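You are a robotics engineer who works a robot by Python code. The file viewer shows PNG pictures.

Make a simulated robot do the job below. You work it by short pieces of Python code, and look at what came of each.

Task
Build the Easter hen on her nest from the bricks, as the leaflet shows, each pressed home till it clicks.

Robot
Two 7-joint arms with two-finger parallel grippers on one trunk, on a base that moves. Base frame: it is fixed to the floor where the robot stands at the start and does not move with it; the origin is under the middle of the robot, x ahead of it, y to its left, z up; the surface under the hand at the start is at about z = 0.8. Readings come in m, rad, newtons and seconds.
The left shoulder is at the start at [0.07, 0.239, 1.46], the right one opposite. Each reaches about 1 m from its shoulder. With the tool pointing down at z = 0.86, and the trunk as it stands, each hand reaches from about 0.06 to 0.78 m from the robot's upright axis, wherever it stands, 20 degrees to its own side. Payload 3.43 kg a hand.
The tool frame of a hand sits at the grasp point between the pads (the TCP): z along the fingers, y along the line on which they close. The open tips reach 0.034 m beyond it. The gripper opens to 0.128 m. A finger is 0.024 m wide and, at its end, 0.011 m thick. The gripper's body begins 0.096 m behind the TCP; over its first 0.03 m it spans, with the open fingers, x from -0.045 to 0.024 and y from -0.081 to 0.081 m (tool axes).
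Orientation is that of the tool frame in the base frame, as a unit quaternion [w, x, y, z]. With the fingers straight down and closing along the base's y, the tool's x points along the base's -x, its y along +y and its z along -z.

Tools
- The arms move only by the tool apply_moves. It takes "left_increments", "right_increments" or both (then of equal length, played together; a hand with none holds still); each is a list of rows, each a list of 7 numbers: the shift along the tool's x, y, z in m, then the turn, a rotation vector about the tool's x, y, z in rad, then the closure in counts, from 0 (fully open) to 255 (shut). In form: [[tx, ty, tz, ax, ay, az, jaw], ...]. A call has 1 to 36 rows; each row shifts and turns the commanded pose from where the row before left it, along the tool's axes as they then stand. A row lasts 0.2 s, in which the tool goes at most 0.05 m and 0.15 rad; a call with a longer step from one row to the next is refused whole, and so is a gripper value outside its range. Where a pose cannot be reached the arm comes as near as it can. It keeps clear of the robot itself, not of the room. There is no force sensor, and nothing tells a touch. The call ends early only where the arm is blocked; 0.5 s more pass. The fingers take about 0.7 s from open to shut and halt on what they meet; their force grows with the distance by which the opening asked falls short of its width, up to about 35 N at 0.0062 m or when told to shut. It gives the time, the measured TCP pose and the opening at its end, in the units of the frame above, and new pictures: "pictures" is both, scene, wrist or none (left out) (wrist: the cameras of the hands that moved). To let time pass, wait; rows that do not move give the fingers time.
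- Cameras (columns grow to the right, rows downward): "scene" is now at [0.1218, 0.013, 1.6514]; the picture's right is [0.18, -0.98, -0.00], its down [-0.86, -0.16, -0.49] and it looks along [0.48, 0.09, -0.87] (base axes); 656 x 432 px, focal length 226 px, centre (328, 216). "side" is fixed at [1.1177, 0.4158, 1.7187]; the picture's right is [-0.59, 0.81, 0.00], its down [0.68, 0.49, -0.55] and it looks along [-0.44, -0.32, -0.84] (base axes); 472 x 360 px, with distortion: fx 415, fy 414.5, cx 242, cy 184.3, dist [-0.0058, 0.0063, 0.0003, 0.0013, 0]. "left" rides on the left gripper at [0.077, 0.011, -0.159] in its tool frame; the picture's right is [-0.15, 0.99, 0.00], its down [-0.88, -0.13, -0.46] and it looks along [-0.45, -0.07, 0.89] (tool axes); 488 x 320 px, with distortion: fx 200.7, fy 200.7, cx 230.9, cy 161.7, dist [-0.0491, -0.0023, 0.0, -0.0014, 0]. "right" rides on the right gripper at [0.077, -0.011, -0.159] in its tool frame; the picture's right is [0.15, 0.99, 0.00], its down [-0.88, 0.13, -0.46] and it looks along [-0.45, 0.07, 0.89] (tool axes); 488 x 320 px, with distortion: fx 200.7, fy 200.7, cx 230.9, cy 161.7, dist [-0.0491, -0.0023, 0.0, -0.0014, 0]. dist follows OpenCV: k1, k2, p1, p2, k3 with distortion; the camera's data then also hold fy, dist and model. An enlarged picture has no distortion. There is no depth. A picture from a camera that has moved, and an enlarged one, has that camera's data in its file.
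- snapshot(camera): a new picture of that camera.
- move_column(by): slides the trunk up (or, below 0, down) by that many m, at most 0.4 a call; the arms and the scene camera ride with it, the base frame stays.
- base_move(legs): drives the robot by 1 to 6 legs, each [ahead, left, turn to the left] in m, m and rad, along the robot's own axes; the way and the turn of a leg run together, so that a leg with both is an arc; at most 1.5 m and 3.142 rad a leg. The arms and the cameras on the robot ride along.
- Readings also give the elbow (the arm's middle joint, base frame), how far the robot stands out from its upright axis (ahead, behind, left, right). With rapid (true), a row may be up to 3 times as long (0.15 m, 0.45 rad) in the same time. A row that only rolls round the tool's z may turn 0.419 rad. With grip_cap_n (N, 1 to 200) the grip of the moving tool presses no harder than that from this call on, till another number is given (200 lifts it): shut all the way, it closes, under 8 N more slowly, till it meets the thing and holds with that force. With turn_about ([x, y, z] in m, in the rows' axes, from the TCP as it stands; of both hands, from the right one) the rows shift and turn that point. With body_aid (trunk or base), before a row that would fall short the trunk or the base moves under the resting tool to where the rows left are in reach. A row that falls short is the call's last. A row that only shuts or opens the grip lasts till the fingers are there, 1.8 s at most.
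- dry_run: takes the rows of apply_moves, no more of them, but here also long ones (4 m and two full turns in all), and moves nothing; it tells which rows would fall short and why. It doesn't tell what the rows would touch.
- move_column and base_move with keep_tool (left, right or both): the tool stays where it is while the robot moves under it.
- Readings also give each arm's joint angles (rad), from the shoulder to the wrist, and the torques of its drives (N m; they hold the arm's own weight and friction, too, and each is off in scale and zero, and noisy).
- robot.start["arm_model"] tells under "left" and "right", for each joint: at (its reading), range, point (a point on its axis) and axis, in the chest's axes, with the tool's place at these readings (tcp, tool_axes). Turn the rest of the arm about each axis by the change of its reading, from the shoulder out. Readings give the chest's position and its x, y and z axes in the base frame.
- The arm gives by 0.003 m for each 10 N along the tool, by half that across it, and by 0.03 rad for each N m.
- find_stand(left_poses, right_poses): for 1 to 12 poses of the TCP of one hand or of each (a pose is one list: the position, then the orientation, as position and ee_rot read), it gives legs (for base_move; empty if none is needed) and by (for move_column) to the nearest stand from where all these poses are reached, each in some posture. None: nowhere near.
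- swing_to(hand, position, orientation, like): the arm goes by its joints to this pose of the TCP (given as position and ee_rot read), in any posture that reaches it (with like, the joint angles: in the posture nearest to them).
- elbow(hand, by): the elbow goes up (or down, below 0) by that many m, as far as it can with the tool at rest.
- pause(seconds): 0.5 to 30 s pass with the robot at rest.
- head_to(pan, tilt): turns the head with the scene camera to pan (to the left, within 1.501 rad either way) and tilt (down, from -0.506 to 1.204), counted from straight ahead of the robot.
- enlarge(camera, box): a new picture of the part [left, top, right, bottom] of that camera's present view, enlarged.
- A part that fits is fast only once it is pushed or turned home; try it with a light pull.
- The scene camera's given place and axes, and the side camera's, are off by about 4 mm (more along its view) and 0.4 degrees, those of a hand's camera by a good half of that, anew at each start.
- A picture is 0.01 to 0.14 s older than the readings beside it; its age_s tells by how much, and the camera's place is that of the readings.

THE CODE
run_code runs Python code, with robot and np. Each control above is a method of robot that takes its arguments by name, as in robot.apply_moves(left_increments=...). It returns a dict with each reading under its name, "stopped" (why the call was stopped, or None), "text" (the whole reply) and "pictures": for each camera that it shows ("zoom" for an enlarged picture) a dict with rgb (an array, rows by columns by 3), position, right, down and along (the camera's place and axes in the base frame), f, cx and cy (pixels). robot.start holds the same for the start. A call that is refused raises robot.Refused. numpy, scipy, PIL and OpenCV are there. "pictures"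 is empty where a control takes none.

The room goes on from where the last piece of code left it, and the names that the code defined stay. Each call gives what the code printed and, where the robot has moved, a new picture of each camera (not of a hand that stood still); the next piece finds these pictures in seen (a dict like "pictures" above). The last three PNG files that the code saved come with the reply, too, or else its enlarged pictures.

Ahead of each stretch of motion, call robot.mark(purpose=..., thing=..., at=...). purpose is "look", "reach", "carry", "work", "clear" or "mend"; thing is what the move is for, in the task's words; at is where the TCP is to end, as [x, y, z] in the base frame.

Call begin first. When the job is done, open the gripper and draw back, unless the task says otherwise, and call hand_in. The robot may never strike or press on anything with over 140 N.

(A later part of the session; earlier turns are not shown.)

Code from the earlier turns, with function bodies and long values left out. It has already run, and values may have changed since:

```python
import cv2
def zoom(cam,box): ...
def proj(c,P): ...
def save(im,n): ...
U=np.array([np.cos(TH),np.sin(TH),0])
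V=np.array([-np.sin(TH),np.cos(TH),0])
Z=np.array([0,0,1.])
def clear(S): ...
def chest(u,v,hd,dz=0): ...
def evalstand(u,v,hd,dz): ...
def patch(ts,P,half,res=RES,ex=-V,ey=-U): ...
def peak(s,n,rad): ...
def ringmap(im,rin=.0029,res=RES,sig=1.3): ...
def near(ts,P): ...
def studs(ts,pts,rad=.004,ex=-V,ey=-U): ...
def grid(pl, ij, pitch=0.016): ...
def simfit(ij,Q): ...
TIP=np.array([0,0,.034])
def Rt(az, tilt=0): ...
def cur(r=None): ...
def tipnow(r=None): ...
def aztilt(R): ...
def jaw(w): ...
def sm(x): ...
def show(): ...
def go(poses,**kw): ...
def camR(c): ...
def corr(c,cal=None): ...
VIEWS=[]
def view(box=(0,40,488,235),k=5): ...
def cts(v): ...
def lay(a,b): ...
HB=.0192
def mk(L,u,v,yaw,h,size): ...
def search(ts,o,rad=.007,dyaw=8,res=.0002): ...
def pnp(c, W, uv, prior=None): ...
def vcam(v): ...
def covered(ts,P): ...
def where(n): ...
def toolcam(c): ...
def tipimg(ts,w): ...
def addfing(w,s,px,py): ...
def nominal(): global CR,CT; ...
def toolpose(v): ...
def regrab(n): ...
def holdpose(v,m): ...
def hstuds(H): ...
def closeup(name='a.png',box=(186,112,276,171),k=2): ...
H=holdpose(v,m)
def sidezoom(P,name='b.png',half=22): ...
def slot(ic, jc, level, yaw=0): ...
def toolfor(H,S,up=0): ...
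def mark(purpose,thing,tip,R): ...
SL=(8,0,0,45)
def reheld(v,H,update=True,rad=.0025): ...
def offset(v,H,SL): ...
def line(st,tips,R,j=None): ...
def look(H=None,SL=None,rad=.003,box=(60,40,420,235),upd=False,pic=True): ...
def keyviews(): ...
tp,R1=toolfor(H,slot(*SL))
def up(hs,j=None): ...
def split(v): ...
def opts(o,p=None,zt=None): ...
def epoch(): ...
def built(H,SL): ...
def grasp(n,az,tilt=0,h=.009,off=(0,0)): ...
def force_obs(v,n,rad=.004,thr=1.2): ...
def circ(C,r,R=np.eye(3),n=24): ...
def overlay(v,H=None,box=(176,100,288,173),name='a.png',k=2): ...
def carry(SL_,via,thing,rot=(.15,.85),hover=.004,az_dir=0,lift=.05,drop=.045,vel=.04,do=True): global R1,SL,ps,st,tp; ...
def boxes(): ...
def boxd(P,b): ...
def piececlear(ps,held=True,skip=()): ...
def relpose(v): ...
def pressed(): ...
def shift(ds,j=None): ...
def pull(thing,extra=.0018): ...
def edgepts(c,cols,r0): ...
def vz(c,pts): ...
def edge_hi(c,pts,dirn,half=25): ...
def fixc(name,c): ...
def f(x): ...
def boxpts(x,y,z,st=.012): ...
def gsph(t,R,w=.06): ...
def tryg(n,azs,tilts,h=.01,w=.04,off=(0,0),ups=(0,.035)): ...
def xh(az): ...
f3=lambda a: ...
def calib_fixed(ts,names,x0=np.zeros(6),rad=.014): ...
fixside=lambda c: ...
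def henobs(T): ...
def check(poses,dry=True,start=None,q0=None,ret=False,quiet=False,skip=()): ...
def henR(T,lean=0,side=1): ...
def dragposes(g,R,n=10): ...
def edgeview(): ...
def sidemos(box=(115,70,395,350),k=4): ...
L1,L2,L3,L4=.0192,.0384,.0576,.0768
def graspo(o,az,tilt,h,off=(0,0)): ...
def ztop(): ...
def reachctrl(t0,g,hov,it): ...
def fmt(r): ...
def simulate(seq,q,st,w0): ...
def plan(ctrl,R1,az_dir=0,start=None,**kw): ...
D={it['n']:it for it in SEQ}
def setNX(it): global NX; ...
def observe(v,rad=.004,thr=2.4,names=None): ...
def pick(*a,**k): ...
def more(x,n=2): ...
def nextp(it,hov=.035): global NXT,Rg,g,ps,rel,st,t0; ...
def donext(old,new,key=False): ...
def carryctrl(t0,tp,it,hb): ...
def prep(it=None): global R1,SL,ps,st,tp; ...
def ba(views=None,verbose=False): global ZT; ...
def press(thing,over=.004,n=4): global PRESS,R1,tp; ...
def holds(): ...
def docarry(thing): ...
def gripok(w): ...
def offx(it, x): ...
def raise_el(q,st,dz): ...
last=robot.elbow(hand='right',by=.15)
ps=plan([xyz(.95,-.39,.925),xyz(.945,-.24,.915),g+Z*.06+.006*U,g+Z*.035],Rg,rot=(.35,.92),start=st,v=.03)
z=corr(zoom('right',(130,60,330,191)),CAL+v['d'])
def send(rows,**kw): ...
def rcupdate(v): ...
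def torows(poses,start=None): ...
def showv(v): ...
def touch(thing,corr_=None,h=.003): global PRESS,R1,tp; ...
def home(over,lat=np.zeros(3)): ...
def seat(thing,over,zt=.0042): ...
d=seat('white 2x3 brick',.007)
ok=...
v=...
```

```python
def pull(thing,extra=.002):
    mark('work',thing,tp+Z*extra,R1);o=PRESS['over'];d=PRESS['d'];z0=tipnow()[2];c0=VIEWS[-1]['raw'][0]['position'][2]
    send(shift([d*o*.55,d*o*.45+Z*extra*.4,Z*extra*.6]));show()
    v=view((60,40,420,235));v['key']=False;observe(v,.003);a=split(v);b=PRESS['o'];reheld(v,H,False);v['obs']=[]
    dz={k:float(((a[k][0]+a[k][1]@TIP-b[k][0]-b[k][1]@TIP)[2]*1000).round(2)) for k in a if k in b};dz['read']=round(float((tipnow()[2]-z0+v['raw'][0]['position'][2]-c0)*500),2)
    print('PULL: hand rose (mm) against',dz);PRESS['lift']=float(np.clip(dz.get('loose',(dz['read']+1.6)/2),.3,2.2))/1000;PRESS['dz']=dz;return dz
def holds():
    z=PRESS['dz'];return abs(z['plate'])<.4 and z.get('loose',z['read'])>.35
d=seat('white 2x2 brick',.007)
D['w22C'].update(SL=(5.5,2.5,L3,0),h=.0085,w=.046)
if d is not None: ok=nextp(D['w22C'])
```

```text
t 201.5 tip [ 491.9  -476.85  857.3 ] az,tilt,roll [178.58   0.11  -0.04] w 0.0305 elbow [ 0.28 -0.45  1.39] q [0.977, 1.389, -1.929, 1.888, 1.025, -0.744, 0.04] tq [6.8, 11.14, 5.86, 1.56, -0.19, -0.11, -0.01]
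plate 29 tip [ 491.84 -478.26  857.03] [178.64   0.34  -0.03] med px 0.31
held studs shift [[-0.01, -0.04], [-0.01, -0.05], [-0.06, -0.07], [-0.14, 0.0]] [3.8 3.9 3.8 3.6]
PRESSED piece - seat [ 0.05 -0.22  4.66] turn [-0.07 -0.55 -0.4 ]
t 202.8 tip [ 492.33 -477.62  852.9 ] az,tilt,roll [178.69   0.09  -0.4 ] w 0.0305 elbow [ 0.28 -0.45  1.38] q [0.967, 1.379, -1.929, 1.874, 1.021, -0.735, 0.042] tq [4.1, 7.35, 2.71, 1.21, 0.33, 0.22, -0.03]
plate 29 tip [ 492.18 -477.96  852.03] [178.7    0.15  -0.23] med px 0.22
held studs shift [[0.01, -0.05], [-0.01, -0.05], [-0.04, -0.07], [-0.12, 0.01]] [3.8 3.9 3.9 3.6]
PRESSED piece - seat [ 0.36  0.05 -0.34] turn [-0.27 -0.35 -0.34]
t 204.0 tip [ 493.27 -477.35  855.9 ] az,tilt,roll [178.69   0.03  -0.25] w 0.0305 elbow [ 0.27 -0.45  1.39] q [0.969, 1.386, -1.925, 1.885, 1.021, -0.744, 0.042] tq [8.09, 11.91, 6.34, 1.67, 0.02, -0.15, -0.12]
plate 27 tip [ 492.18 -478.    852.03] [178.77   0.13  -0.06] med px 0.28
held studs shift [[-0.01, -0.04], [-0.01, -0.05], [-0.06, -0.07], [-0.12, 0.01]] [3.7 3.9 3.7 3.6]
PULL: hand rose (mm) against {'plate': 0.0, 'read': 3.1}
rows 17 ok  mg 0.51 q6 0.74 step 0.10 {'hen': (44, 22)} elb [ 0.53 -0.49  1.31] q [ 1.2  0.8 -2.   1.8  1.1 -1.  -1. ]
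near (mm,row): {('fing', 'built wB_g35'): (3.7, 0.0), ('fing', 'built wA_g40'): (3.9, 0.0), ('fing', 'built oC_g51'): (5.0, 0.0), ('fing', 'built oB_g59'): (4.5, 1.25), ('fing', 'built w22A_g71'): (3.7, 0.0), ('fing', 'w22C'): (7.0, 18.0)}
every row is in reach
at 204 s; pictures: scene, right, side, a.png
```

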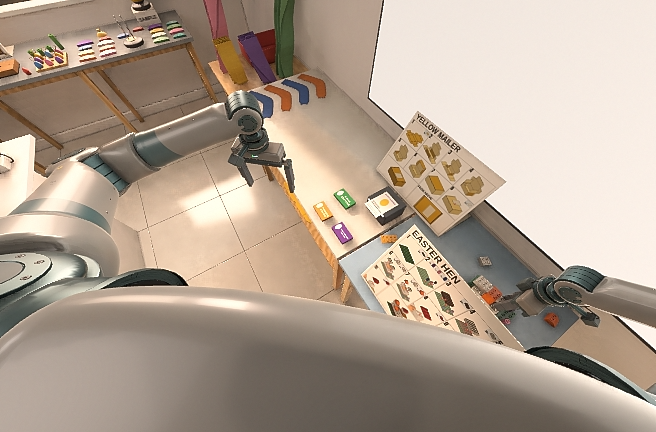

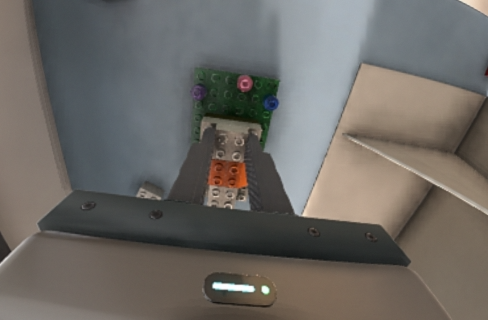

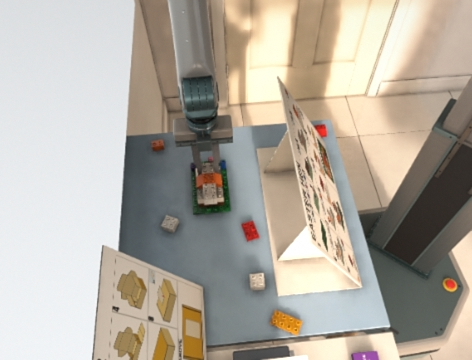

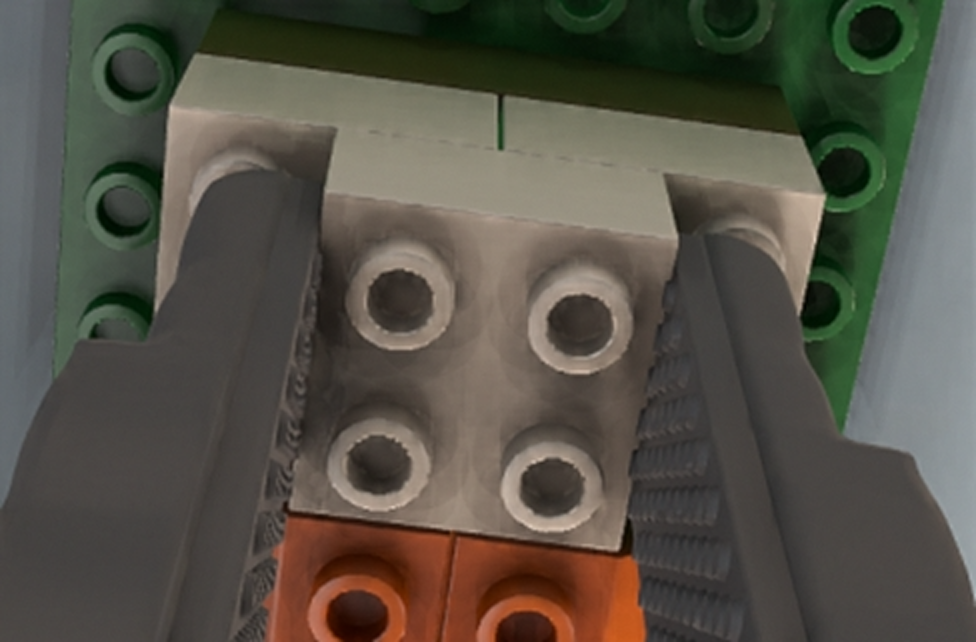

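```python
v=donext('white 2x2 brick','white 2x2 brick')
print(v)
```

```text
...,
        [149, 156, 163],
        [150, 157, 164],
        [152, 160, 166]],

       ...,

       [[ 83,  87,  87],
        [ 82,  86,  86],
        [ 84,  87,  87],
        ...,
        [ 83,  87,  87],
        [ 83,  87,  88],
        [ 83,  87,  88]],

       [[ 88,  92,  92],
        [ 89,  92,  92],
        [ 89,  92,  91],
        ...,
        [ 83,  87,  88],
        [ 86,  90,  90],
        [ 84,  89,  88]],

       [[ 92,  95,  94],
        [ 92,  95,  94],
        [ 91,  93,  93],
        ...,
        [ 88,  91,  91],
        [ 86,  90,  89],
        [ 87,  91,  90]]], shape=(321, 488, 3), dtype=uint8)}, {'position': array([0.8965, 0.1972, 1.0368]), 'right': array([-0.6632, -0.7484,  0.0026]), 'down': array([-0.6666,  0.5923,  0.4528]), 'along': array([-0.3405,  0.2985, -0.8916]), 'f': 890.6, 'cx': -424.8, 'cy': -34.3, 'age_s': 0.123, 'rgb': array([[[ 98,  87,  85],
        [ 96,  86,  83],
        [ 92,  83,  79],
        ...,
        [194, 203, 209],
        [192, 202, 208],
        [193, 203, 209]],

       [[100,  89,  87],
        [102,  91,  87],
        [102,  92,  88],
        ...,
        [194, 203, 209],
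        [193, 202, 207],
        [193, 202, 207]],

       [[ 88,  76,  70],
        [ 89,  77,  71],
        [ 91,  79,  74],
        ...,
        [193, 203, 209],
        [194, 204, 210],
        [194, 203, 209]],

       ...,

       [[ 98,  99, 100],
        [ 95,  97,  97],
        [ 96,  99,  99],
        ...,
        [161, 137, 114],
        [160, 137, 114],
        [159, 137, 113]],

       [[ 96,  98,  98],
        [ 96,  99,  98],
        [ 98, 101, 100],
        ...,
        [161, 137, 114],
        [160, 138, 114],
        [158, 137, 113]],

       [[ 97, 102, 100],
        [ 99, 104, 102],
        [ 98, 103, 101],
        ...,
        [161, 138, 113],
        [158, 136, 112],
        [157, 136, 112]]], shape=(321, 488, 3), dtype=uint8)}, {'position': array([0.8965, 0.1972, 1.0368]), 'right': array([-0.6632, -0.7484,  0.0026]), 'down': array([-0.6666,  0.5923,  0.4528]), 'along': array([-0.3405,  0.2985, -0.8916]), 'f': 743.2, 'cx': -613.9, 'cy': -14.1, 'age_s': 0.123, 'rgb': array([[[165, 171, 177],
        [164, 171, 177],
        [165, 171, 179],
        ...,
        [166, 177, 184],
        [166, 176, 183],
        [166, 176, 184]],

       [[165, 171, 177],
        [163, 170, 177],
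        [164, 170, 177],
        ...,
        [167, 178, 184],
        [167, 178, 185],
        [167, 176, 184]],

       [[163, 171, 177],
        [162, 169, 176],
        [164, 172, 178],
        ...,
        [166, 177, 184],
        [166, 177, 184],
        [165, 175, 184]],

       ...,

       [[ 81,  84,  84],
        [ 83,  86,  85],
        [ 82,  85,  84],
        ...,
        [182, 153, 123],
        [183, 154, 124],
        [182, 152, 122]],

       [[ 83,  86,  86],
        [ 84,  87,  86],
        [ 84,  87,  86],
        ...,
        [183, 154, 124],
        [182, 153, 124],
        [181, 152, 122]],

       [[ 87,  91,  90],
        [ 90,  94,  92],
        [ 88,  91,  90],
        ...,
        [183, 153, 124],
        [181, 152, 123],
        [179, 150, 121]]], shape=(321, 488, 3), dtype=uint8)}], 'p': array([0.8383, 0.2479, 0.8774]), 'R': array([[ 0.64408773, -0.76494917,  0.00193856],
       [-0.76493318, -0.64408773, -0.00531206],
       [ 0.00531206,  0.00193856, -0.99998401]]), 'w': 0.0453, 'obs': [('plate', 0, np.float64(0.9087072448002373), np.float64(-0.27942221713628707), 3.9742653369903564), ('plate', 1, np.float64(0.9465619030688482), np.float64(-0.3541551732468635), 3.6682162284851074), ('plate', 4, np.float64(1.0792432627885788), np.float64(-0.6114872900003935), 4.149720668792725), ('plate', 5, np.float64(1.1307803581746836), np.float64(-0.7102693945682912), 4.930169105529785), ('plate', 6, np.float64(0.9754788167401504), np.float64(-0.2713398737001385), 3.812042474746704), ('plate', 11, np.float64(1.2102160932115589), np.float64(-0.6991728773901463), 4.780707359313965), ('plate', 12, np.float64(1.0424066782815444), np.float64(-0.2632536254862503), 3.782315969467163), ('plate', 17, np.float64(1.2887328992823455), np.float64(-0.6878725752392499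), 4.828790187835693), ('plate', 18, np.float64(1.1088231157453587), np.float64(-0.25539316299319387), 3.809572219848633), ('plate', 24, np.float64(1.1745386443665509), np.float64(-0.24741094656051923), 3.800300121307373), ('plate', 30, np.float64(1.2399196778567965), np.float64(-0.23976775298594874), 3.7559256553649902), ('plate', 36, np.float64(1.3050384712299377), np.float64(-0.23243409946663832), 3.755436420440674), ('plate', 42, np.float64(1.3690324036876351), np.float64(-0.22495947259306276), 3.839144468307495), ('plate', 103, np.float64(1.400559436388903), np.float64(-0.6196361404182147), 4.462197780609131), ('plate', 104, np.float64(1.4910923700678043), np.float64(-0.607023609636737), 4.458617210388184), ('plate', 109, np.float64(1.2055529838954964), np.float64(-0.31455143676609504), 4.352055072784424), ('plate', 110, np.float64(1.2863625180575127), np.float64(-0.3045068580375852), 4.102999687194824), ('plate', 116, np.float64(1.4932111734685944), np.float64(-0.38486694034279884), 4.323219299316406), ('plate', 117, np.float64(1.4796251057881944), np.float64(-0.5089010975034728), 4.79136323928833), ('plate', 118, np.float64(1.4011908328210236), np.float64(-0.3968619544897832), 5.023304462432861), ('plate', 119, np.float64(1.3825454874564806), np.float64(-0.5221845588508256), 4.900747299194336), ('plate', 120, np.float64(1.307941958815664), np.float64(-0.409021693774911), 4.948266506195068), ('redp', 0, np.float64(0.6089429610132239), np.float64(-0.14034829209088212), 4.164231300354004), ('redp', 1, np.float64(0.5975944233707046), np.float64(-0.07867032363577244), 4.1527557373046875), ('redp', 2, np.float64(0.5404442157586301), np.float64(-0.13363123581368544), 4.08861780166626), ('redp', 3, np.float64(0.5312157350626024), np.float64(-0.07229332421609494), 4.129903793334961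), ('redp', 4, np.float64(0.47260354342844796), np.float64(-0.12687401643573), 3.9776055812835693), ('redp', 5, np.float64(0.4654264940360374), np.float64(-0.06602012654721603), 4.171902179718018), ('yel', 0, np.float64(-0.38820631196190414), np.float64(-0.09444674936828033), 4.420337200164795), ('yel', 1, np.float64(-0.329314163302471), np.float64(-0.05972617450280204), 4.523435592651367), ('yel', 2, np.float64(-0.4167754651142369), np.float64(-0.04615643964062545), 4.906585216522217), ('yel', 3, np.float64(-0.35859236948098966), np.float64(-0.012618259271011538), 4.946099281311035), ('yel', 4, np.float64(-0.44342514321458143), np.float64(-3.325766054008449e-05), 4.758392810821533), ('yel', 5, np.float64(-0.3864337962224655), np.float64(0.032236773912232106), 5.041323184967041), ('yel', 6, np.float64(-0.46918676747906696), np.float64(0.04415554547404592), 4.842273712158203), ('yel', 7, np.float64(-0.4130722672345498), np.float64(0.07509957126606143), 5.0302324295043945), ('w22C', 0, np.float64(0.03436013563541076), np.float64(-0.17084895019246651), 4.5029802322387695), ('w22C', 1, np.float64(0.022836220978344264), np.float64(-0.10408454160247069), 4.7458062171936035), ('w22C', 2, np.float64(-0.03707122333894933), np.float64(-0.18134838382500088), 4.638158321380615), ('w22C', 3, np.float64(-0.04650943328758377), np.float64(-0.11369851441377347), 4.448027610778809)], 'id': 76, 'key': False, 'd': array([ 0.00061023,  0.00045481,  0.00010269, -0.00019697,  0.00030321, -0.00023418]), 'err': array([1.94320618, 0.3207855 , 0.43960155, 0.6666168 , 0.71982694, 1.03245546, 0.97118317, 0.9576862 , 0.8265631 , 0.95375342, 0.55593547, 0.58151853, 1.62168686, 0.21117466, 1.00708176, 0.34504516,
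       0.48257328, 0.44881819, 0.38257446, 0.23331421, 0.13374521, 0.55546753, 0.50649688, 0.12985251, 0.07082031, 0.35053954, 0.22266395, 0.17931674, 0.4905603 , 0.71571568, 0.46478758, 0.15700737,
       0.46159909, 0.36845377, 0.3562073 , 0.72137341, 0.12138082, 0.08919592, 0.25423256, 0.46169249])}
at 209 s; pictures: scene, right, side, a.png
```

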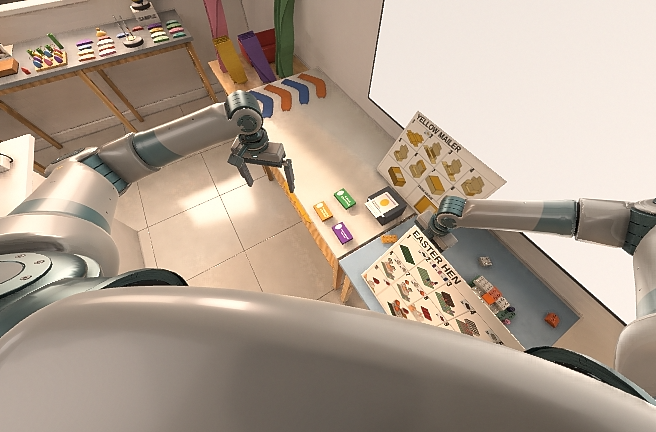

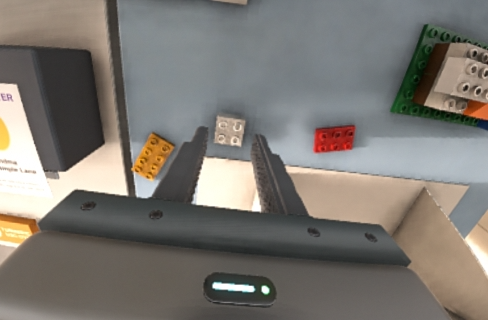

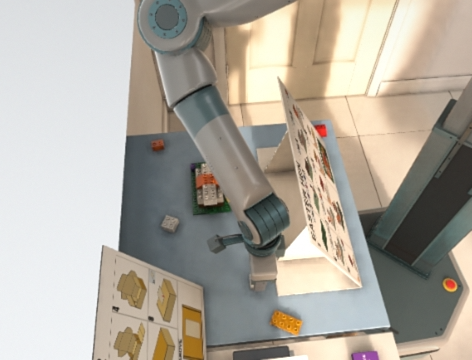

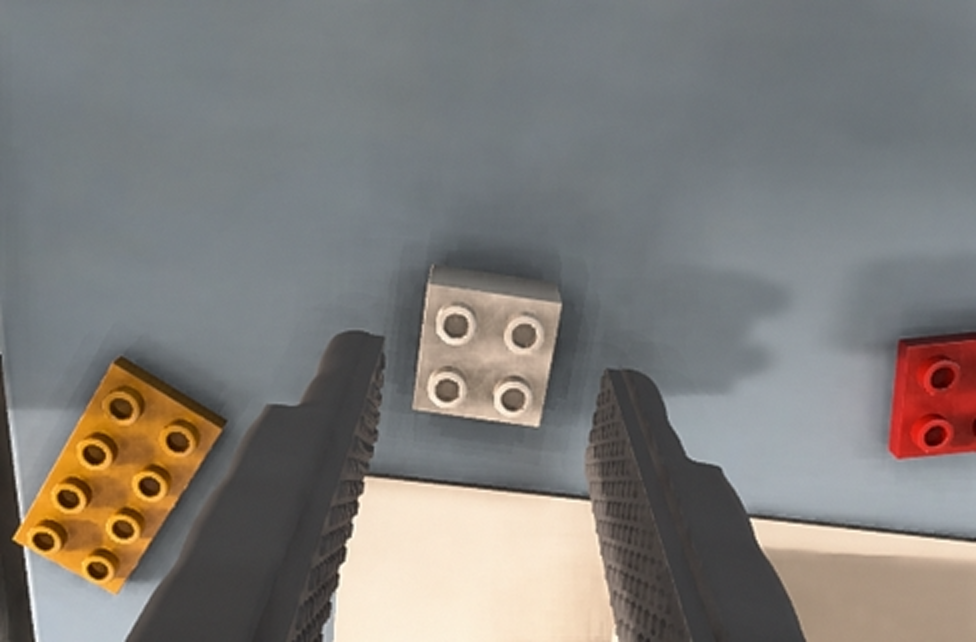

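```python
import inspect
v=pick('white 2x2 brick',w=.043)
if gripok(.032) and prep(): v=docarry('white 2x2 brick')
else: print('stopped', last['right_width'], H['t'])
```

```text
ok  mg 0.55 q6 0.92 step 0.03 {'hen': (31, 22)} elb [ 0.54 -0.48  1.3 ] q [ 1.1  0.7 -2.   1.7  1.1 -0.9 -1. ]
near (mm,row): {('fing', 'w22C'): (5.5, 4.0)}
t 211.5 tip [ 783.13 -392.13  806.4 ] az,tilt,roll [267.1    0.01   0.26] w 0.0305 elbow [ 0.54 -0.48  1.3 ] q [1.117, 0.723, -2.011, 1.688, 1.04, -0.929, -1.044] tq [17.49, 4.54, 6.95, 2.74, -0.13, -0.05, -0.02]
wanted [ 782.53 -392.12  807.42]
before ([782.53, -392.12], -3.04)
w22C_g77 [3.5 4.  3.4 3.3] [[1.4, 0.2], [1.4, 0.4], [1.2, 0.3], [1.4, 0.4]]
 view 77 30 plate 12 med 0.51 bad 0 d [ 0.01 -0.07  0.11 -1.01 -0.49 -0.27] plate ([509.45, -477.9], -0.86)
by camera: tip [ 783.86 -392.88  806.48] az,tilt,roll [267.09  -0.11   0.14]
 turn vs commanded (deg) [-0.09  0.08 -0.13]
in hand: bottom centre [-1.3  -0.04 41.56] yaw rel -89.53
after ([783.94, -391.6], -3.38)
rows 15 ok  mg 0.4 q6 0.76 step 0.09 {'hen': (32, 22)} elb [ 0.28 -0.45  1.41] q [ 1.2  1.4 -2.2  1.9  1.1 -0.8 -1.6]
to [269.6  -0.1   0.1] [ 493.4 -478.9  880. ]
near (mm,row): {('piece', 'built oC_g51'): (5.0, 14.0), ('piece', 'built oB_g59'): (5.0, 14.0), ('piece', 'built w22A_g71'): (5.0, 14.0)}
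every row is in reach
t 215.5 tip [ 492.37 -479.2   879.5 ] az,tilt,roll [269.61  -0.45   0.18] w 0.0305 elbow [ 0.27 -0.45  1.41] q [1.182, 1.407, -2.119, 1.93, 1.038, -0.756, -1.534] tq [7.05, 7.59, 6.16, 1.93, -0.18, -0.17, -0.01]
model q [ 1.23  1.4  -2.16  1.92  1.07 -0.76 -1.55]
 view 78 40 plate 33 med 0.55 bad 0 d [ 0.51 -0.27  1.37 -0.36 -1.47 -0.23] plate ([507.83, -478.6], -0.8)
by camera: tip [ 491.76 -479.59  878.76] az,tilt,roll [269.54  -0.34   0.09]
 turn vs commanded (deg) [-0.03  0.3  -0.03]
held studs shift [[0.28, -1.0], [0.24, -1.12], [-0.05, -0.87], [-0.04, -0.99]] [3.4 3.6 3.6 3.6]
piece - seat (u,v,z mm) [-0.04  0.03  8.27] turn about u,v,z [-0.23 -0.05 -0.14]
at 215 s; pictures: scene, right, side, b.png, a.png
```

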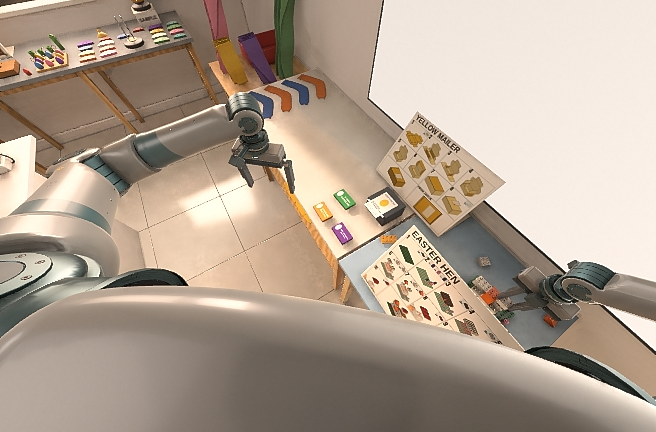

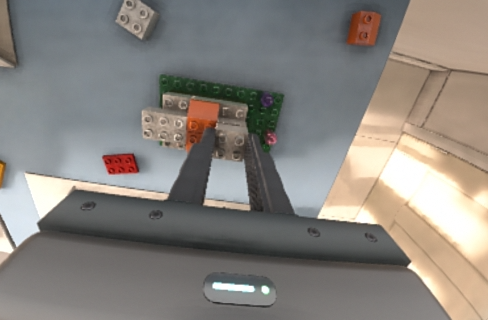

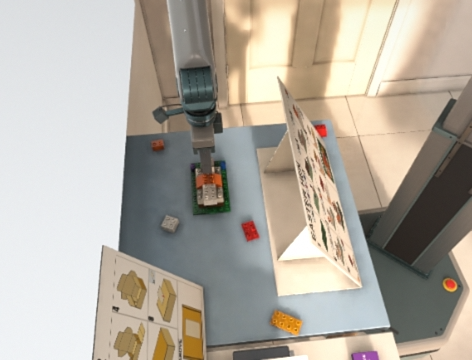

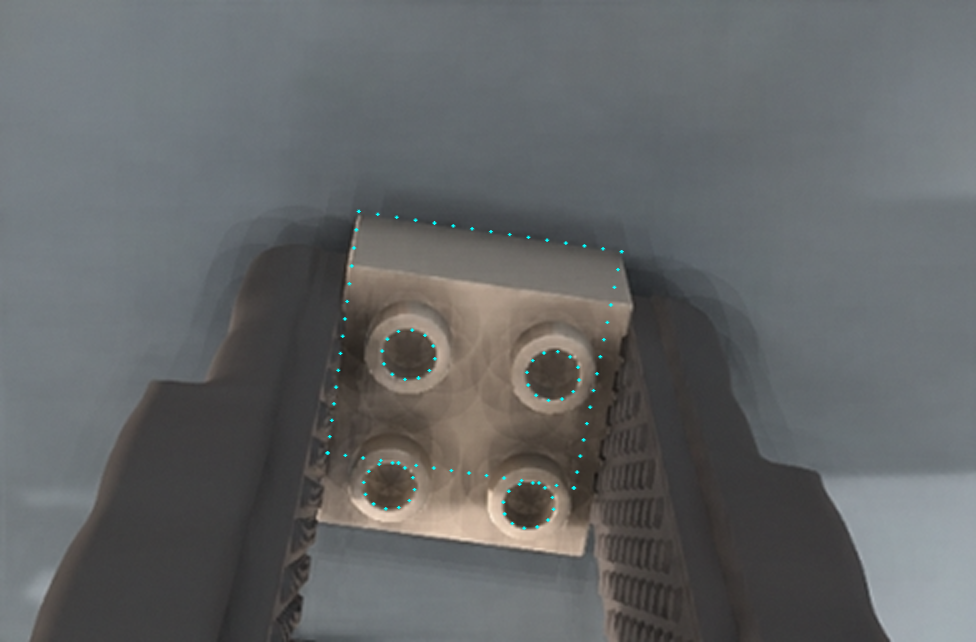

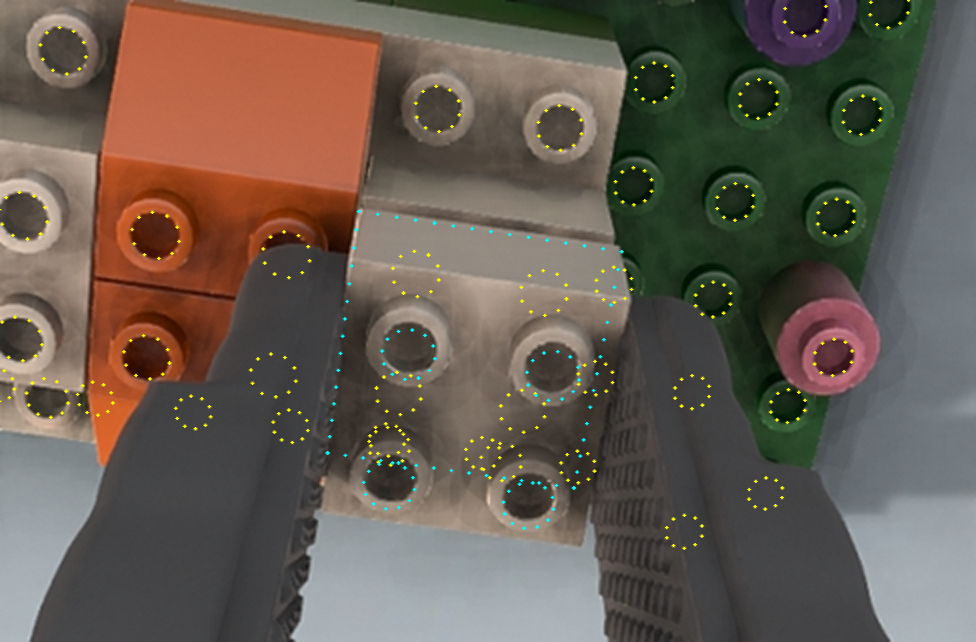

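```python
from PIL import Image
A=np.array(Image.open('b.png').convert('RGB'));B=np.array(Image.open('a.png').convert('RGB'))
cr=lambda I:cv2.resize(I[170:600,270:700],None,fx=1.6,fy=1.6,interpolation=cv2.INTER_CUBIC)
save(np.hstack([cr(A),cr(B)]),'c.png')
print(H)
```

```text
{'t': array([-0.00129587, -0.00003956,  0.04155958]), 'R': array([[ 0.00825   , -0.99996419,  0.00188358],
       [-0.99996312, -0.00824547,  0.00240032],
       [-0.00238471, -0.00190331, -0.99999535]]), 'L': array([[-0.008, -0.008],
       [-0.008,  0.008],
       [ 0.008, -0.008],
       [ 0.008,  0.008]]), 'h': 0.0192, 'size': (2, 2), 'name': 'w22C_g77'}
at 215 s; pictures: c.png
```

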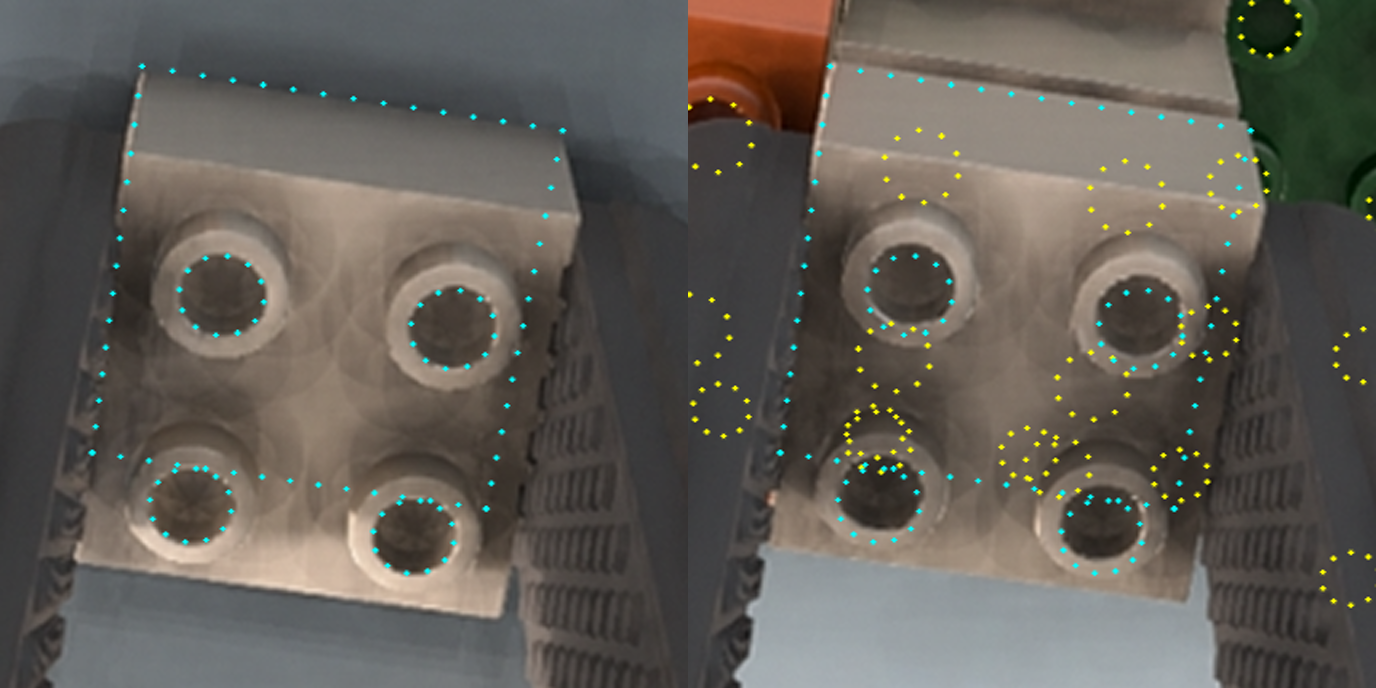

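```python
for p_,R_,j_ in ps: print(f3(p_+R_@TIP), np.round(aztilt(R_),1))
for i in (-4,-3,-2,-1):
    vv=VIEWS[i];print(vv['id'],f3(vv['p']),(vv['d']*1000).round(2))
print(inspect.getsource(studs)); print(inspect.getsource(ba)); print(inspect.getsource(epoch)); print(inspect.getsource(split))
z=zoom('right',(176,100,288,173));save(cv2.resize(z['rgb'],None,fx=2.5,fy=2.5,interpolation=cv2.INTER_CUBIC),'a.png')
z=zoom('side',(170,130,250,220));save(cv2.resize(z['rgb'],None,fx=2.5,fy=2.5,interpolation=cv2.INTER_CUBIC),'b.png')
z=zoom('scene',(455,260,565,335));save(cv2.resize(z['rgb'],None,fx=2,fy=2,interpolation=cv2.INTER_CUBIC),'c.png')
```

```text
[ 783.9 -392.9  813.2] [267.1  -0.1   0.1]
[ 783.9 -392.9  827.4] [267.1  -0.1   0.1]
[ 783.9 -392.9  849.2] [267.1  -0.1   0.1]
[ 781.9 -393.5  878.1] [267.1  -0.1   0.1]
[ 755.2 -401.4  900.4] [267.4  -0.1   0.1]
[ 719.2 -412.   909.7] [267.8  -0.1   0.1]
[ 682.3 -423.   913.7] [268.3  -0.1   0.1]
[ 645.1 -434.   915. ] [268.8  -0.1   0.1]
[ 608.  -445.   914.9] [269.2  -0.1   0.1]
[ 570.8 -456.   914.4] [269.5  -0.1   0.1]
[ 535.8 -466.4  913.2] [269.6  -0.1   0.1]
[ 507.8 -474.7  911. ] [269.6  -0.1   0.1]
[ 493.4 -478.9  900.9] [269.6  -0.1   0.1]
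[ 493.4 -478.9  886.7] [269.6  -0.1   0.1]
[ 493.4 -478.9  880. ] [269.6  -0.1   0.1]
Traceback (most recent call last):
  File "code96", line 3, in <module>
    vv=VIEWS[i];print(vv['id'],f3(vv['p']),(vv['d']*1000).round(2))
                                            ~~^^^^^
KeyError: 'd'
at 215 s; pictures: none, as the robot has not moved
```

```python
for i in (-3,-2,-1):
    vv=VIEWS[i];print(vv['id'],f3(vv['p']),(vv['d']*1000).round(2))
z=zoom('right',(176,100,288,173));save(cv2.resize(z['rgb'],None,fx=2.5,fy=2.5,interpolation=cv2.INTER_CUBIC),'a.png')
z=zoom('side',(170,130,250,220));save(cv2.resize(z['rgb'],None,fx=2.5,fy=2.5,interpolation=cv2.INTER_CUBIC),'b.png')
z=zoom('scene',(455,260,565,335));save(cv2.resize(z['rgb'],None,fx=2,fy=2,interpolation=cv2.INTER_CUBIC),'c.png')
```

```text
76 [ 782.2 -390.4  877.4] [ 0.61  0.45  0.1  -0.2   0.3  -0.23]
77 [ 783.3 -392.1  840.4] [ 0.01 -0.07  0.11 -1.01 -0.49 -0.27]
78 [ 492.5 -478.9  913.5] [ 0.51 -0.27  1.37 -0.36 -1.47 -0.23]
at 215 s; pictures: a.png, b.png, c.png
```

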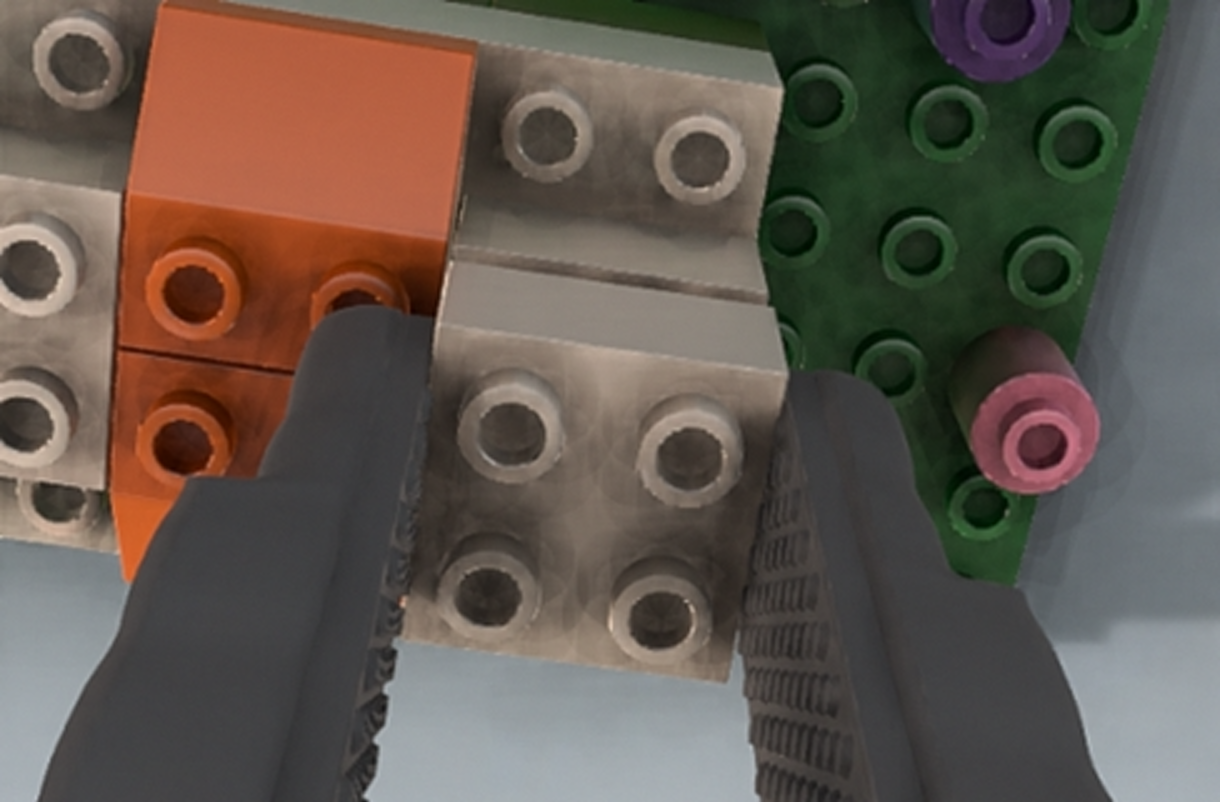

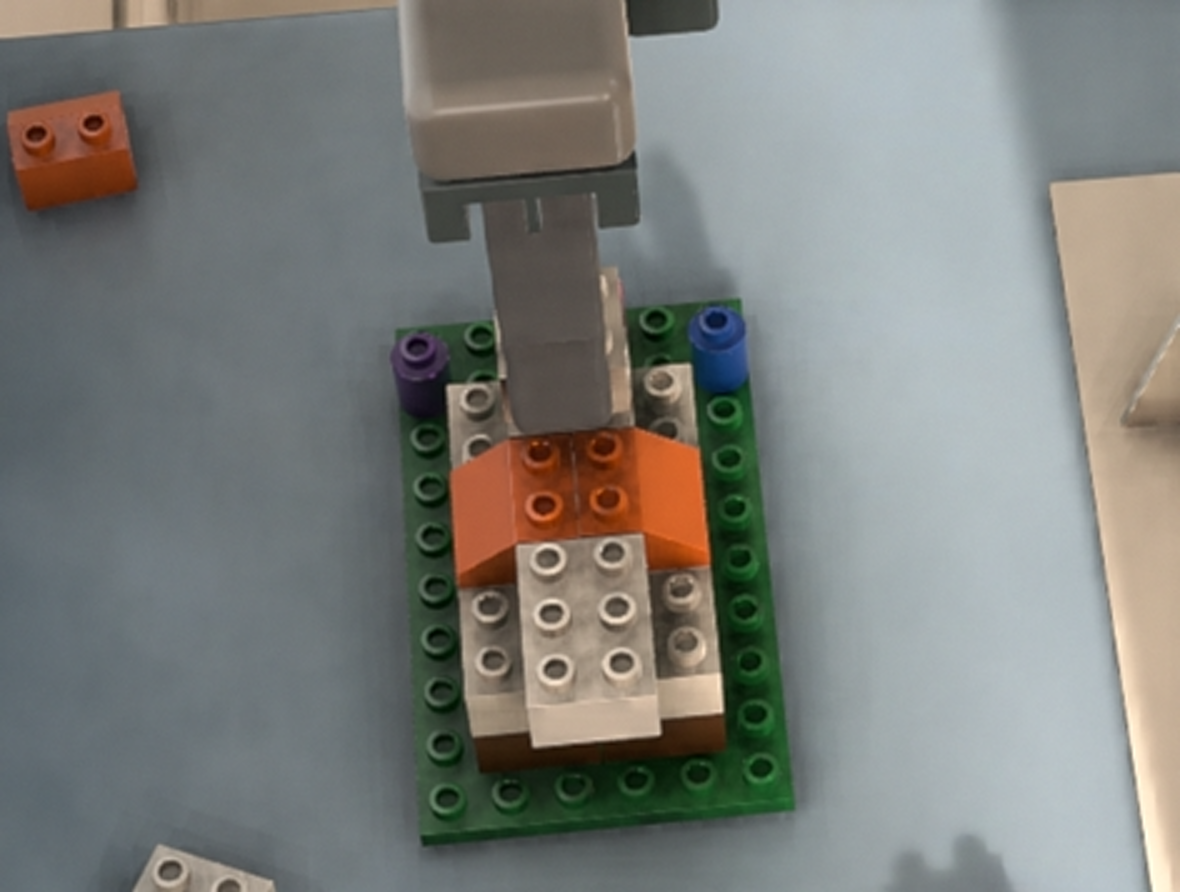

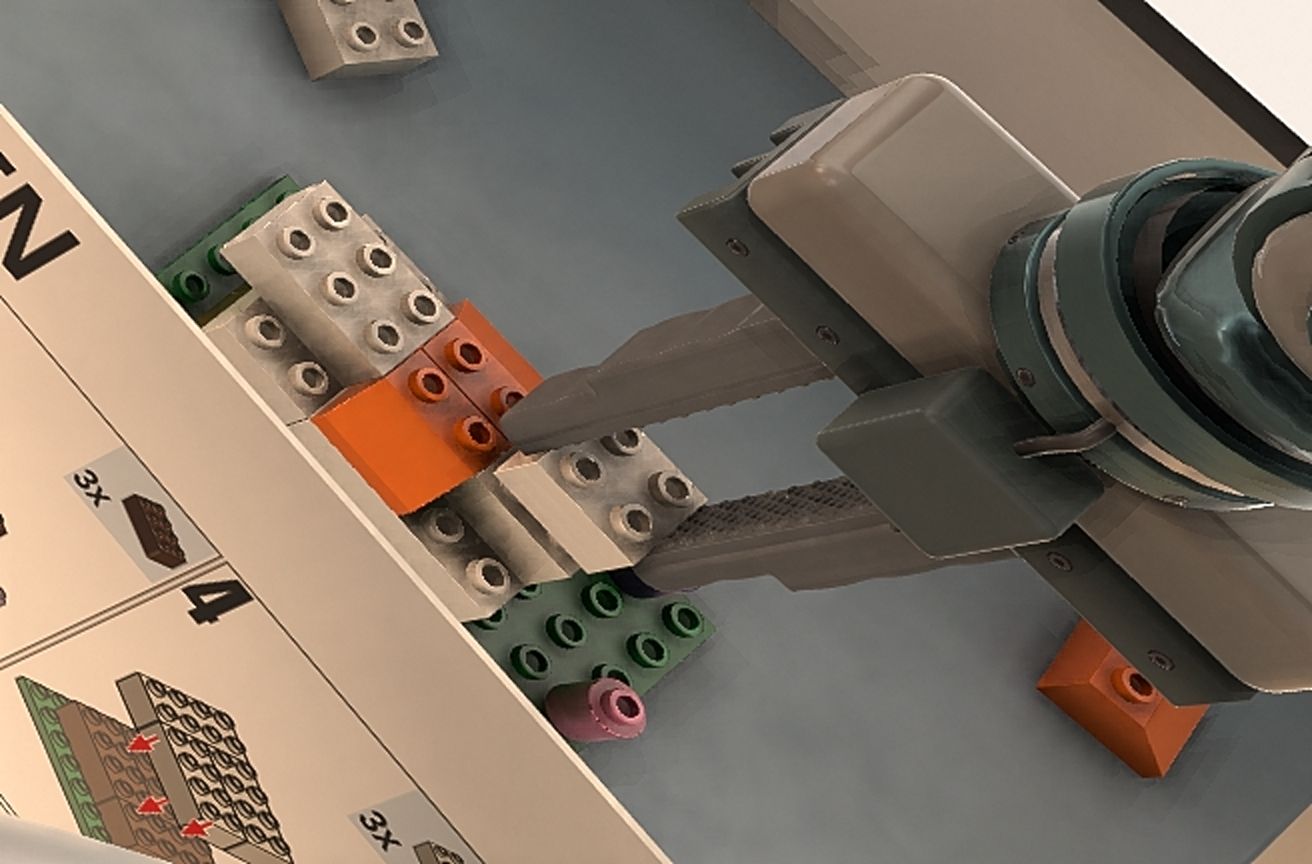

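```python
from scipy.ndimage import map_coordinates, gaussian_filter
def edgeoff(ts,P,n,rad=.002,sign=0):
    c=near(ts,P);s=np.linspace(-rad,rad,81);q=proj(c,P+s[:,None]*n);g=c['rgb'].astype(float).mean(2)
    return s,map_coordinates(g,[q[:,1],q[:,0]],order=3)
def edgeprof(ts,A,B,n,rad=.002,m=15):
    out=0
    for f in np.linspace(0,1,m):
        s,g=edgeoff(ts,A+(B-A)*f,n,rad);out=out+g/m
    return s,out
import matplotlib
```

```text
Traceback (most recent call last):
  File "code98", line 10, in <module>
    import matplotlib
ModuleNotFoundError: No module named 'matplotlib'
at 215 s; pictures: none, as the robot has not moved
```

```python
def hp(H,x,y,z): return H['t']+H['R']@np.array([x,y,z])
a_=.0159
for vv in (VIEWS[-2],VIEWS[-1]):
    ts=[toolcam(c) for c in vv['raw']];print('view',vv['id'])
    for name,A,B,n in [('bottom near',hp(H,-.012,-a_,0),hp(H,.012,-a_,0),H['R'][:,1]),('top near',hp(H,-.012,-a_,HB),hp(H,.012,-a_,HB),H['R'][:,1]),('top far',hp(H,-.012,a_,HB),hp(H,.012,a_,HB),H['R'][:,1]),
                       ('left',hp(H,a_,-.015,HB),hp(H,a_,-.005,HB),H['R'][:,0]),('right',hp(H,-a_,-.015,HB),hp(H,-a_,-.012,HB),H['R'][:,0]),('left far',hp(H,a_,.013,HB),hp(H,a_,.015,HB),H['R'][:,0]),('right far',hp(H,-a_,.013,HB),hp(H,-a_,.015,HB),H['R'][:,0])]:
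        s,g=edgeprof(ts,A,B,n);d=np.gradient(g);i=np.argsort(-np.abs(d));pk=[k for k in range(1,80) if abs(d[k])>=abs(d[k-1]) and abs(d[k])>abs(d[k+1]) and abs(d[k])>.4*np.abs(d).max()]
        print(' ',name,[(round(s[k]*1000,2),round(d[k],1)) for k in pk])
    P=hstuds(H);Q,s=studs(ts,P,.0025,ex=H['R'][:,0],ey=-H['R'][:,1]);print(((Q-P)@H['R']*1000).round(2)[:,:2].tolist())
```

```text
view 77
Traceback (most recent call last):
  File "code99", line 7, in <module>
    s,g=edgeprof(ts,A,B,n);d=np.gradient(g);i=np.argsort(-np.abs(d));pk=[k for k in range(1,80) if abs(d[k])>=abs(d[k-1]) and abs(d[k])>abs(d[k+1]) and abs(d[k])>.4*np.abs(d).max()]
        ~~~~~~~~^^^^^^^^^^
  File "code98", line 8, in edgeprof
    s,g=edgeoff(ts,A+(B-A)*f,n,rad);out=out+g/m
        ~~~~~~~^^^^^^^^^^^^^^^^^^^^
  File "code98", line 3, in edgeoff
    c=near(ts,P);s=np.linspace(-rad,rad,81);q=proj(c,P+s[:,None]*n);g=c['rgb'].astype(float).mean(2)
                                              ~~~~^^^^^^^^^^^^^^^^^
  File "code3", line 3, in proj
    P=np.asarray(P,float);d=P-c['position']
                              ~^^^^^^^^^^^^
TypeError: list indices must be integers or slices, not str
at 215 s; pictures: none, as the robot has not moved
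```

```python
def edgeoff(ts,P,n,rad=.002,sign=0):
    s=np.linspace(-rad,rad,81);best=None
    for c in ts:
        q=proj(c,P+s[:,None]*n);h,w=c['rgb'].shape[:2];m=min(q[:,0].min(),q[:,1].min(),w-1-q[:,0].max(),h-1-q[:,1].max())
        if best is None or m>best[0]:best=(m,c,q)
    m,c,q=best
    return s,map_coordinates(c['rgb'].astype(float).mean(2),[q[:,1],q[:,0]],order=3)
def edgerep(vv,H,a_=.0159,hb=HB):
    ts=[toolcam(c) for c in vv['raw']];print('view',vv['id'])
    for name,A,B,n in [('bottom -y',hp(H,-.012,-a_,0),hp(H,.012,-a_,0),H['R'][:,1]),('top -y',hp(H,-.012,-a_,hb),hp(H,.012,-a_,hb),H['R'][:,1]),('top +y',hp(H,-.012,a_,hb),hp(H,.012,a_,hb),H['R'][:,1]),
                       ('+x',hp(H,a_,-.015,hb),hp(H,a_,-.005,hb),H['R'][:,0]),('-x',hp(H,-a_,-.015,hb),hp(H,-a_,-.012,hb),H['R'][:,0]),('+x far',hp(H,a_,.013,hb),hp(H,a_,.015,hb),H['R'][:,0]),('-x far',hp(H,-a_,.013,hb),hp(H,-a_,.015,hb),H['R'][:,0])]:
        s,g=edgeprof(ts,A,B,n);d=np.gradient(g);pk=[k for k in range(1,80) if abs(d[k])>=abs(d[k-1]) and abs(d[k])>abs(d[k+1]) and abs(d[k])>.4*np.abs(d).max()]
        print(' ',name,[(float(round(s[k]*1000,2)),float(round(d[k],1))) for k in pk])
    P=hstuds(H);Q,s=studs(ts,P,.0025,ex=H['R'][:,0],ey=-H['R'][:,1]);print(((Q-P)@H['R']*1000).round(2)[:,:2].tolist())
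for vv in (VIEWS[-2],VIEWS[-1]): edgerep(vv,H)
```

```text
view 77
  bottom -y [(0.25, 2.4), (1.1, 1.0)]
  top -y [(0.1, 5.5)]
  top +y [(0.05, -12.9)]
  +x [(-0.05, -5.4)]
  -x [(0.3, 8.5)]
  +x far [(-0.55, -3.7), (-0.1, -3.8), (1.0, -1.9), (1.95, 2.6)]
  -x far [(-1.15, -7.2), (-0.05, 9.9)]
[[0.07, -0.18], [0.02, 0.02], [-0.08, -0.04], [0.03, 0.12]]
view 78
  bottom -y [(-1.8, -4.6), (-0.6, 8.2)]
  top -y [(-0.65, 4.7), (-0.25, -2.5)]
  top +y [(-1.45, 2.0)]
  +x [(-0.4, 1.4), (-0.05, -3.2)]
  -x [(0.65, 7.4)]
  +x far [(-0.55, -8.4), (1.9, 4.6)]
  -x far [(-1.15, 9.5), (0.3, -4.4)]
[[0.28, -1.0], [0.24, -1.12], [-0.05, -0.87], [-0.04, -0.99]]
at 215 s; pictures: none, as the robot has not moved
```

```python
H['t']=H['t']+np.array([0,0,.0023]);reheld(VIEWS[-1],H,False);offset(VIEWS[-1],H,SL)
d=seat('white 2x2 brick',.007)
print(d is not None and holds())
```

```text
held studs shift [[0.04, -0.13], [-0.0, -0.04], [-0.08, 0.0], [-0.08, 0.09]] [3.3 3.6 3.6 3.5]
piece - seat (u,v,z mm) [-0.04  0.02  5.97] turn about u,v,z [-0.23 -0.05 -0.14]
t 216.3 tip [ 492.77 -478.12  879.1 ] az,tilt,roll [269.71   0.15  -0.06] w 0.0305 elbow [ 0.27 -0.45  1.41] q [1.18, 1.407, -2.119, 1.922, 1.056, -0.745, -1.552] tq [7.12, 8.38, 5.79, 1.94, -0.17, 0.02, -0.02]
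loose 6 tip [ 492.37 -479.69  878.58] [269.65  -0.1   -0.11] med px 0.02
plate 31 tip [ 492.66 -479.32  877.61] [269.58   0.11  -0.18] med px 0.18
held studs shift [[0.06, -0.12], [-0.0, 0.0], [-0.04, 0.0], [-0.06, 0.06]] [3.5 3.7 3.6 3.6]
PRESSED piece - seat [0.9  0.37 4.84] turn [ 0.21 -0.32 -0.09]
t 216.7 tip [ 490.77 -479.82  878.1 ] az,tilt,roll [269.71   0.15  -0.06] w 0.0305 elbow [ 0.27 -0.45  1.41] q [1.18, 1.407, -2.119, 1.92, 1.058, -0.745, -1.555] tq [7.33, 8.34, 6.09, 1.36, -0.01, -0.01, -0.09]
loose 6 tip [ 491.44 -479.45  878.24] [269.65  -0.05  -0.13] med px 0.05
plate 32 tip [ 491.62 -479.08  877.63] [269.57   0.11  -0.19] med px 0.19
held studs shift [[0.06, -0.12], [0.0, 0.0], [-0.04, 0.0], [-0.06, 0.06]] [3.5 3.7 3.5 3.6]
PRESSED piece - seat [-0.13  0.6   4.86] turn [ 0.21 -0.33 -0.11]
NOT ALIGNED
False
at 217 s; pictures: scene, side, a.png
```

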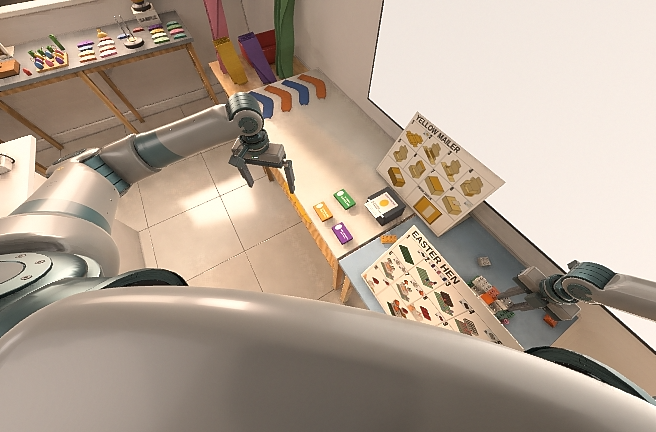

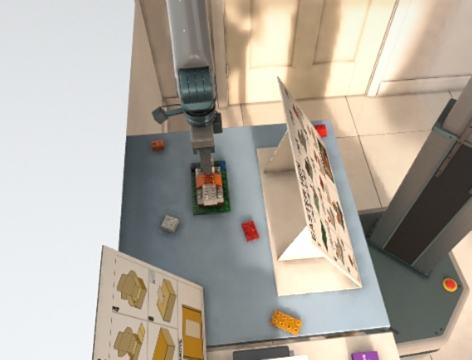

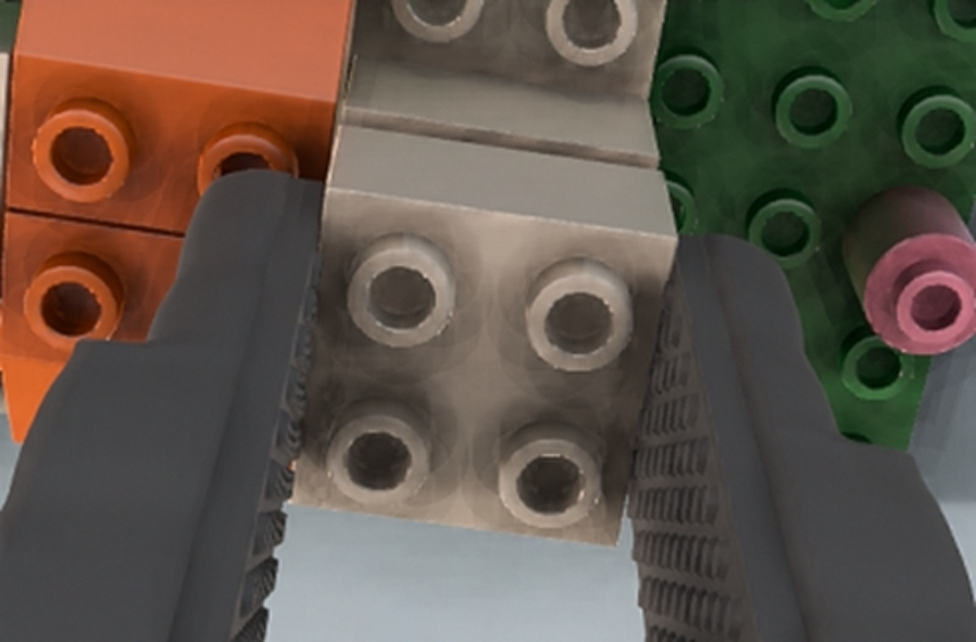

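```python
send(shift([.0001*U-.0006*V]));show();d=pressed()
if np.hypot(d[0],d[1])<.5:
    d=home(.007,-(d[0]*U+d[1]*V)/1000*.7)
    if d[2]<.6: pull('white 2x2 brick',.002);print(holds())
```

```text
t 217.2 tip [ 491.29 -480.44  879.2 ] az,tilt,roll [269.71   0.15  -0.06] w 0.0305 elbow [ 0.27 -0.45  1.41] q [1.18, 1.407, -2.119, 1.916, 1.063, -0.744, -1.559] tq [7.91, 7.6, 6.23, 1.17, 0.0, -0.11, -0.08]
loose 6 tip [ 491.14 -480.72  877.62] [269.64   0.05  -0.14] med px 0.05
plate 32 tip [ 491.21 -480.32  877.44] [269.55   0.1   -0.17] med px 0.19
held studs shift [[0.06, -0.13], [-0.01, 0.0], [-0.04, 0.0], [-0.08, 0.05]] [3.4 3.6 3.5 3.5]
PRESSED piece - seat [-0.55 -0.64  4.66] turn [ 0.2  -0.31 -0.12]
at 217 s; pictures: scene, side, a.png
```

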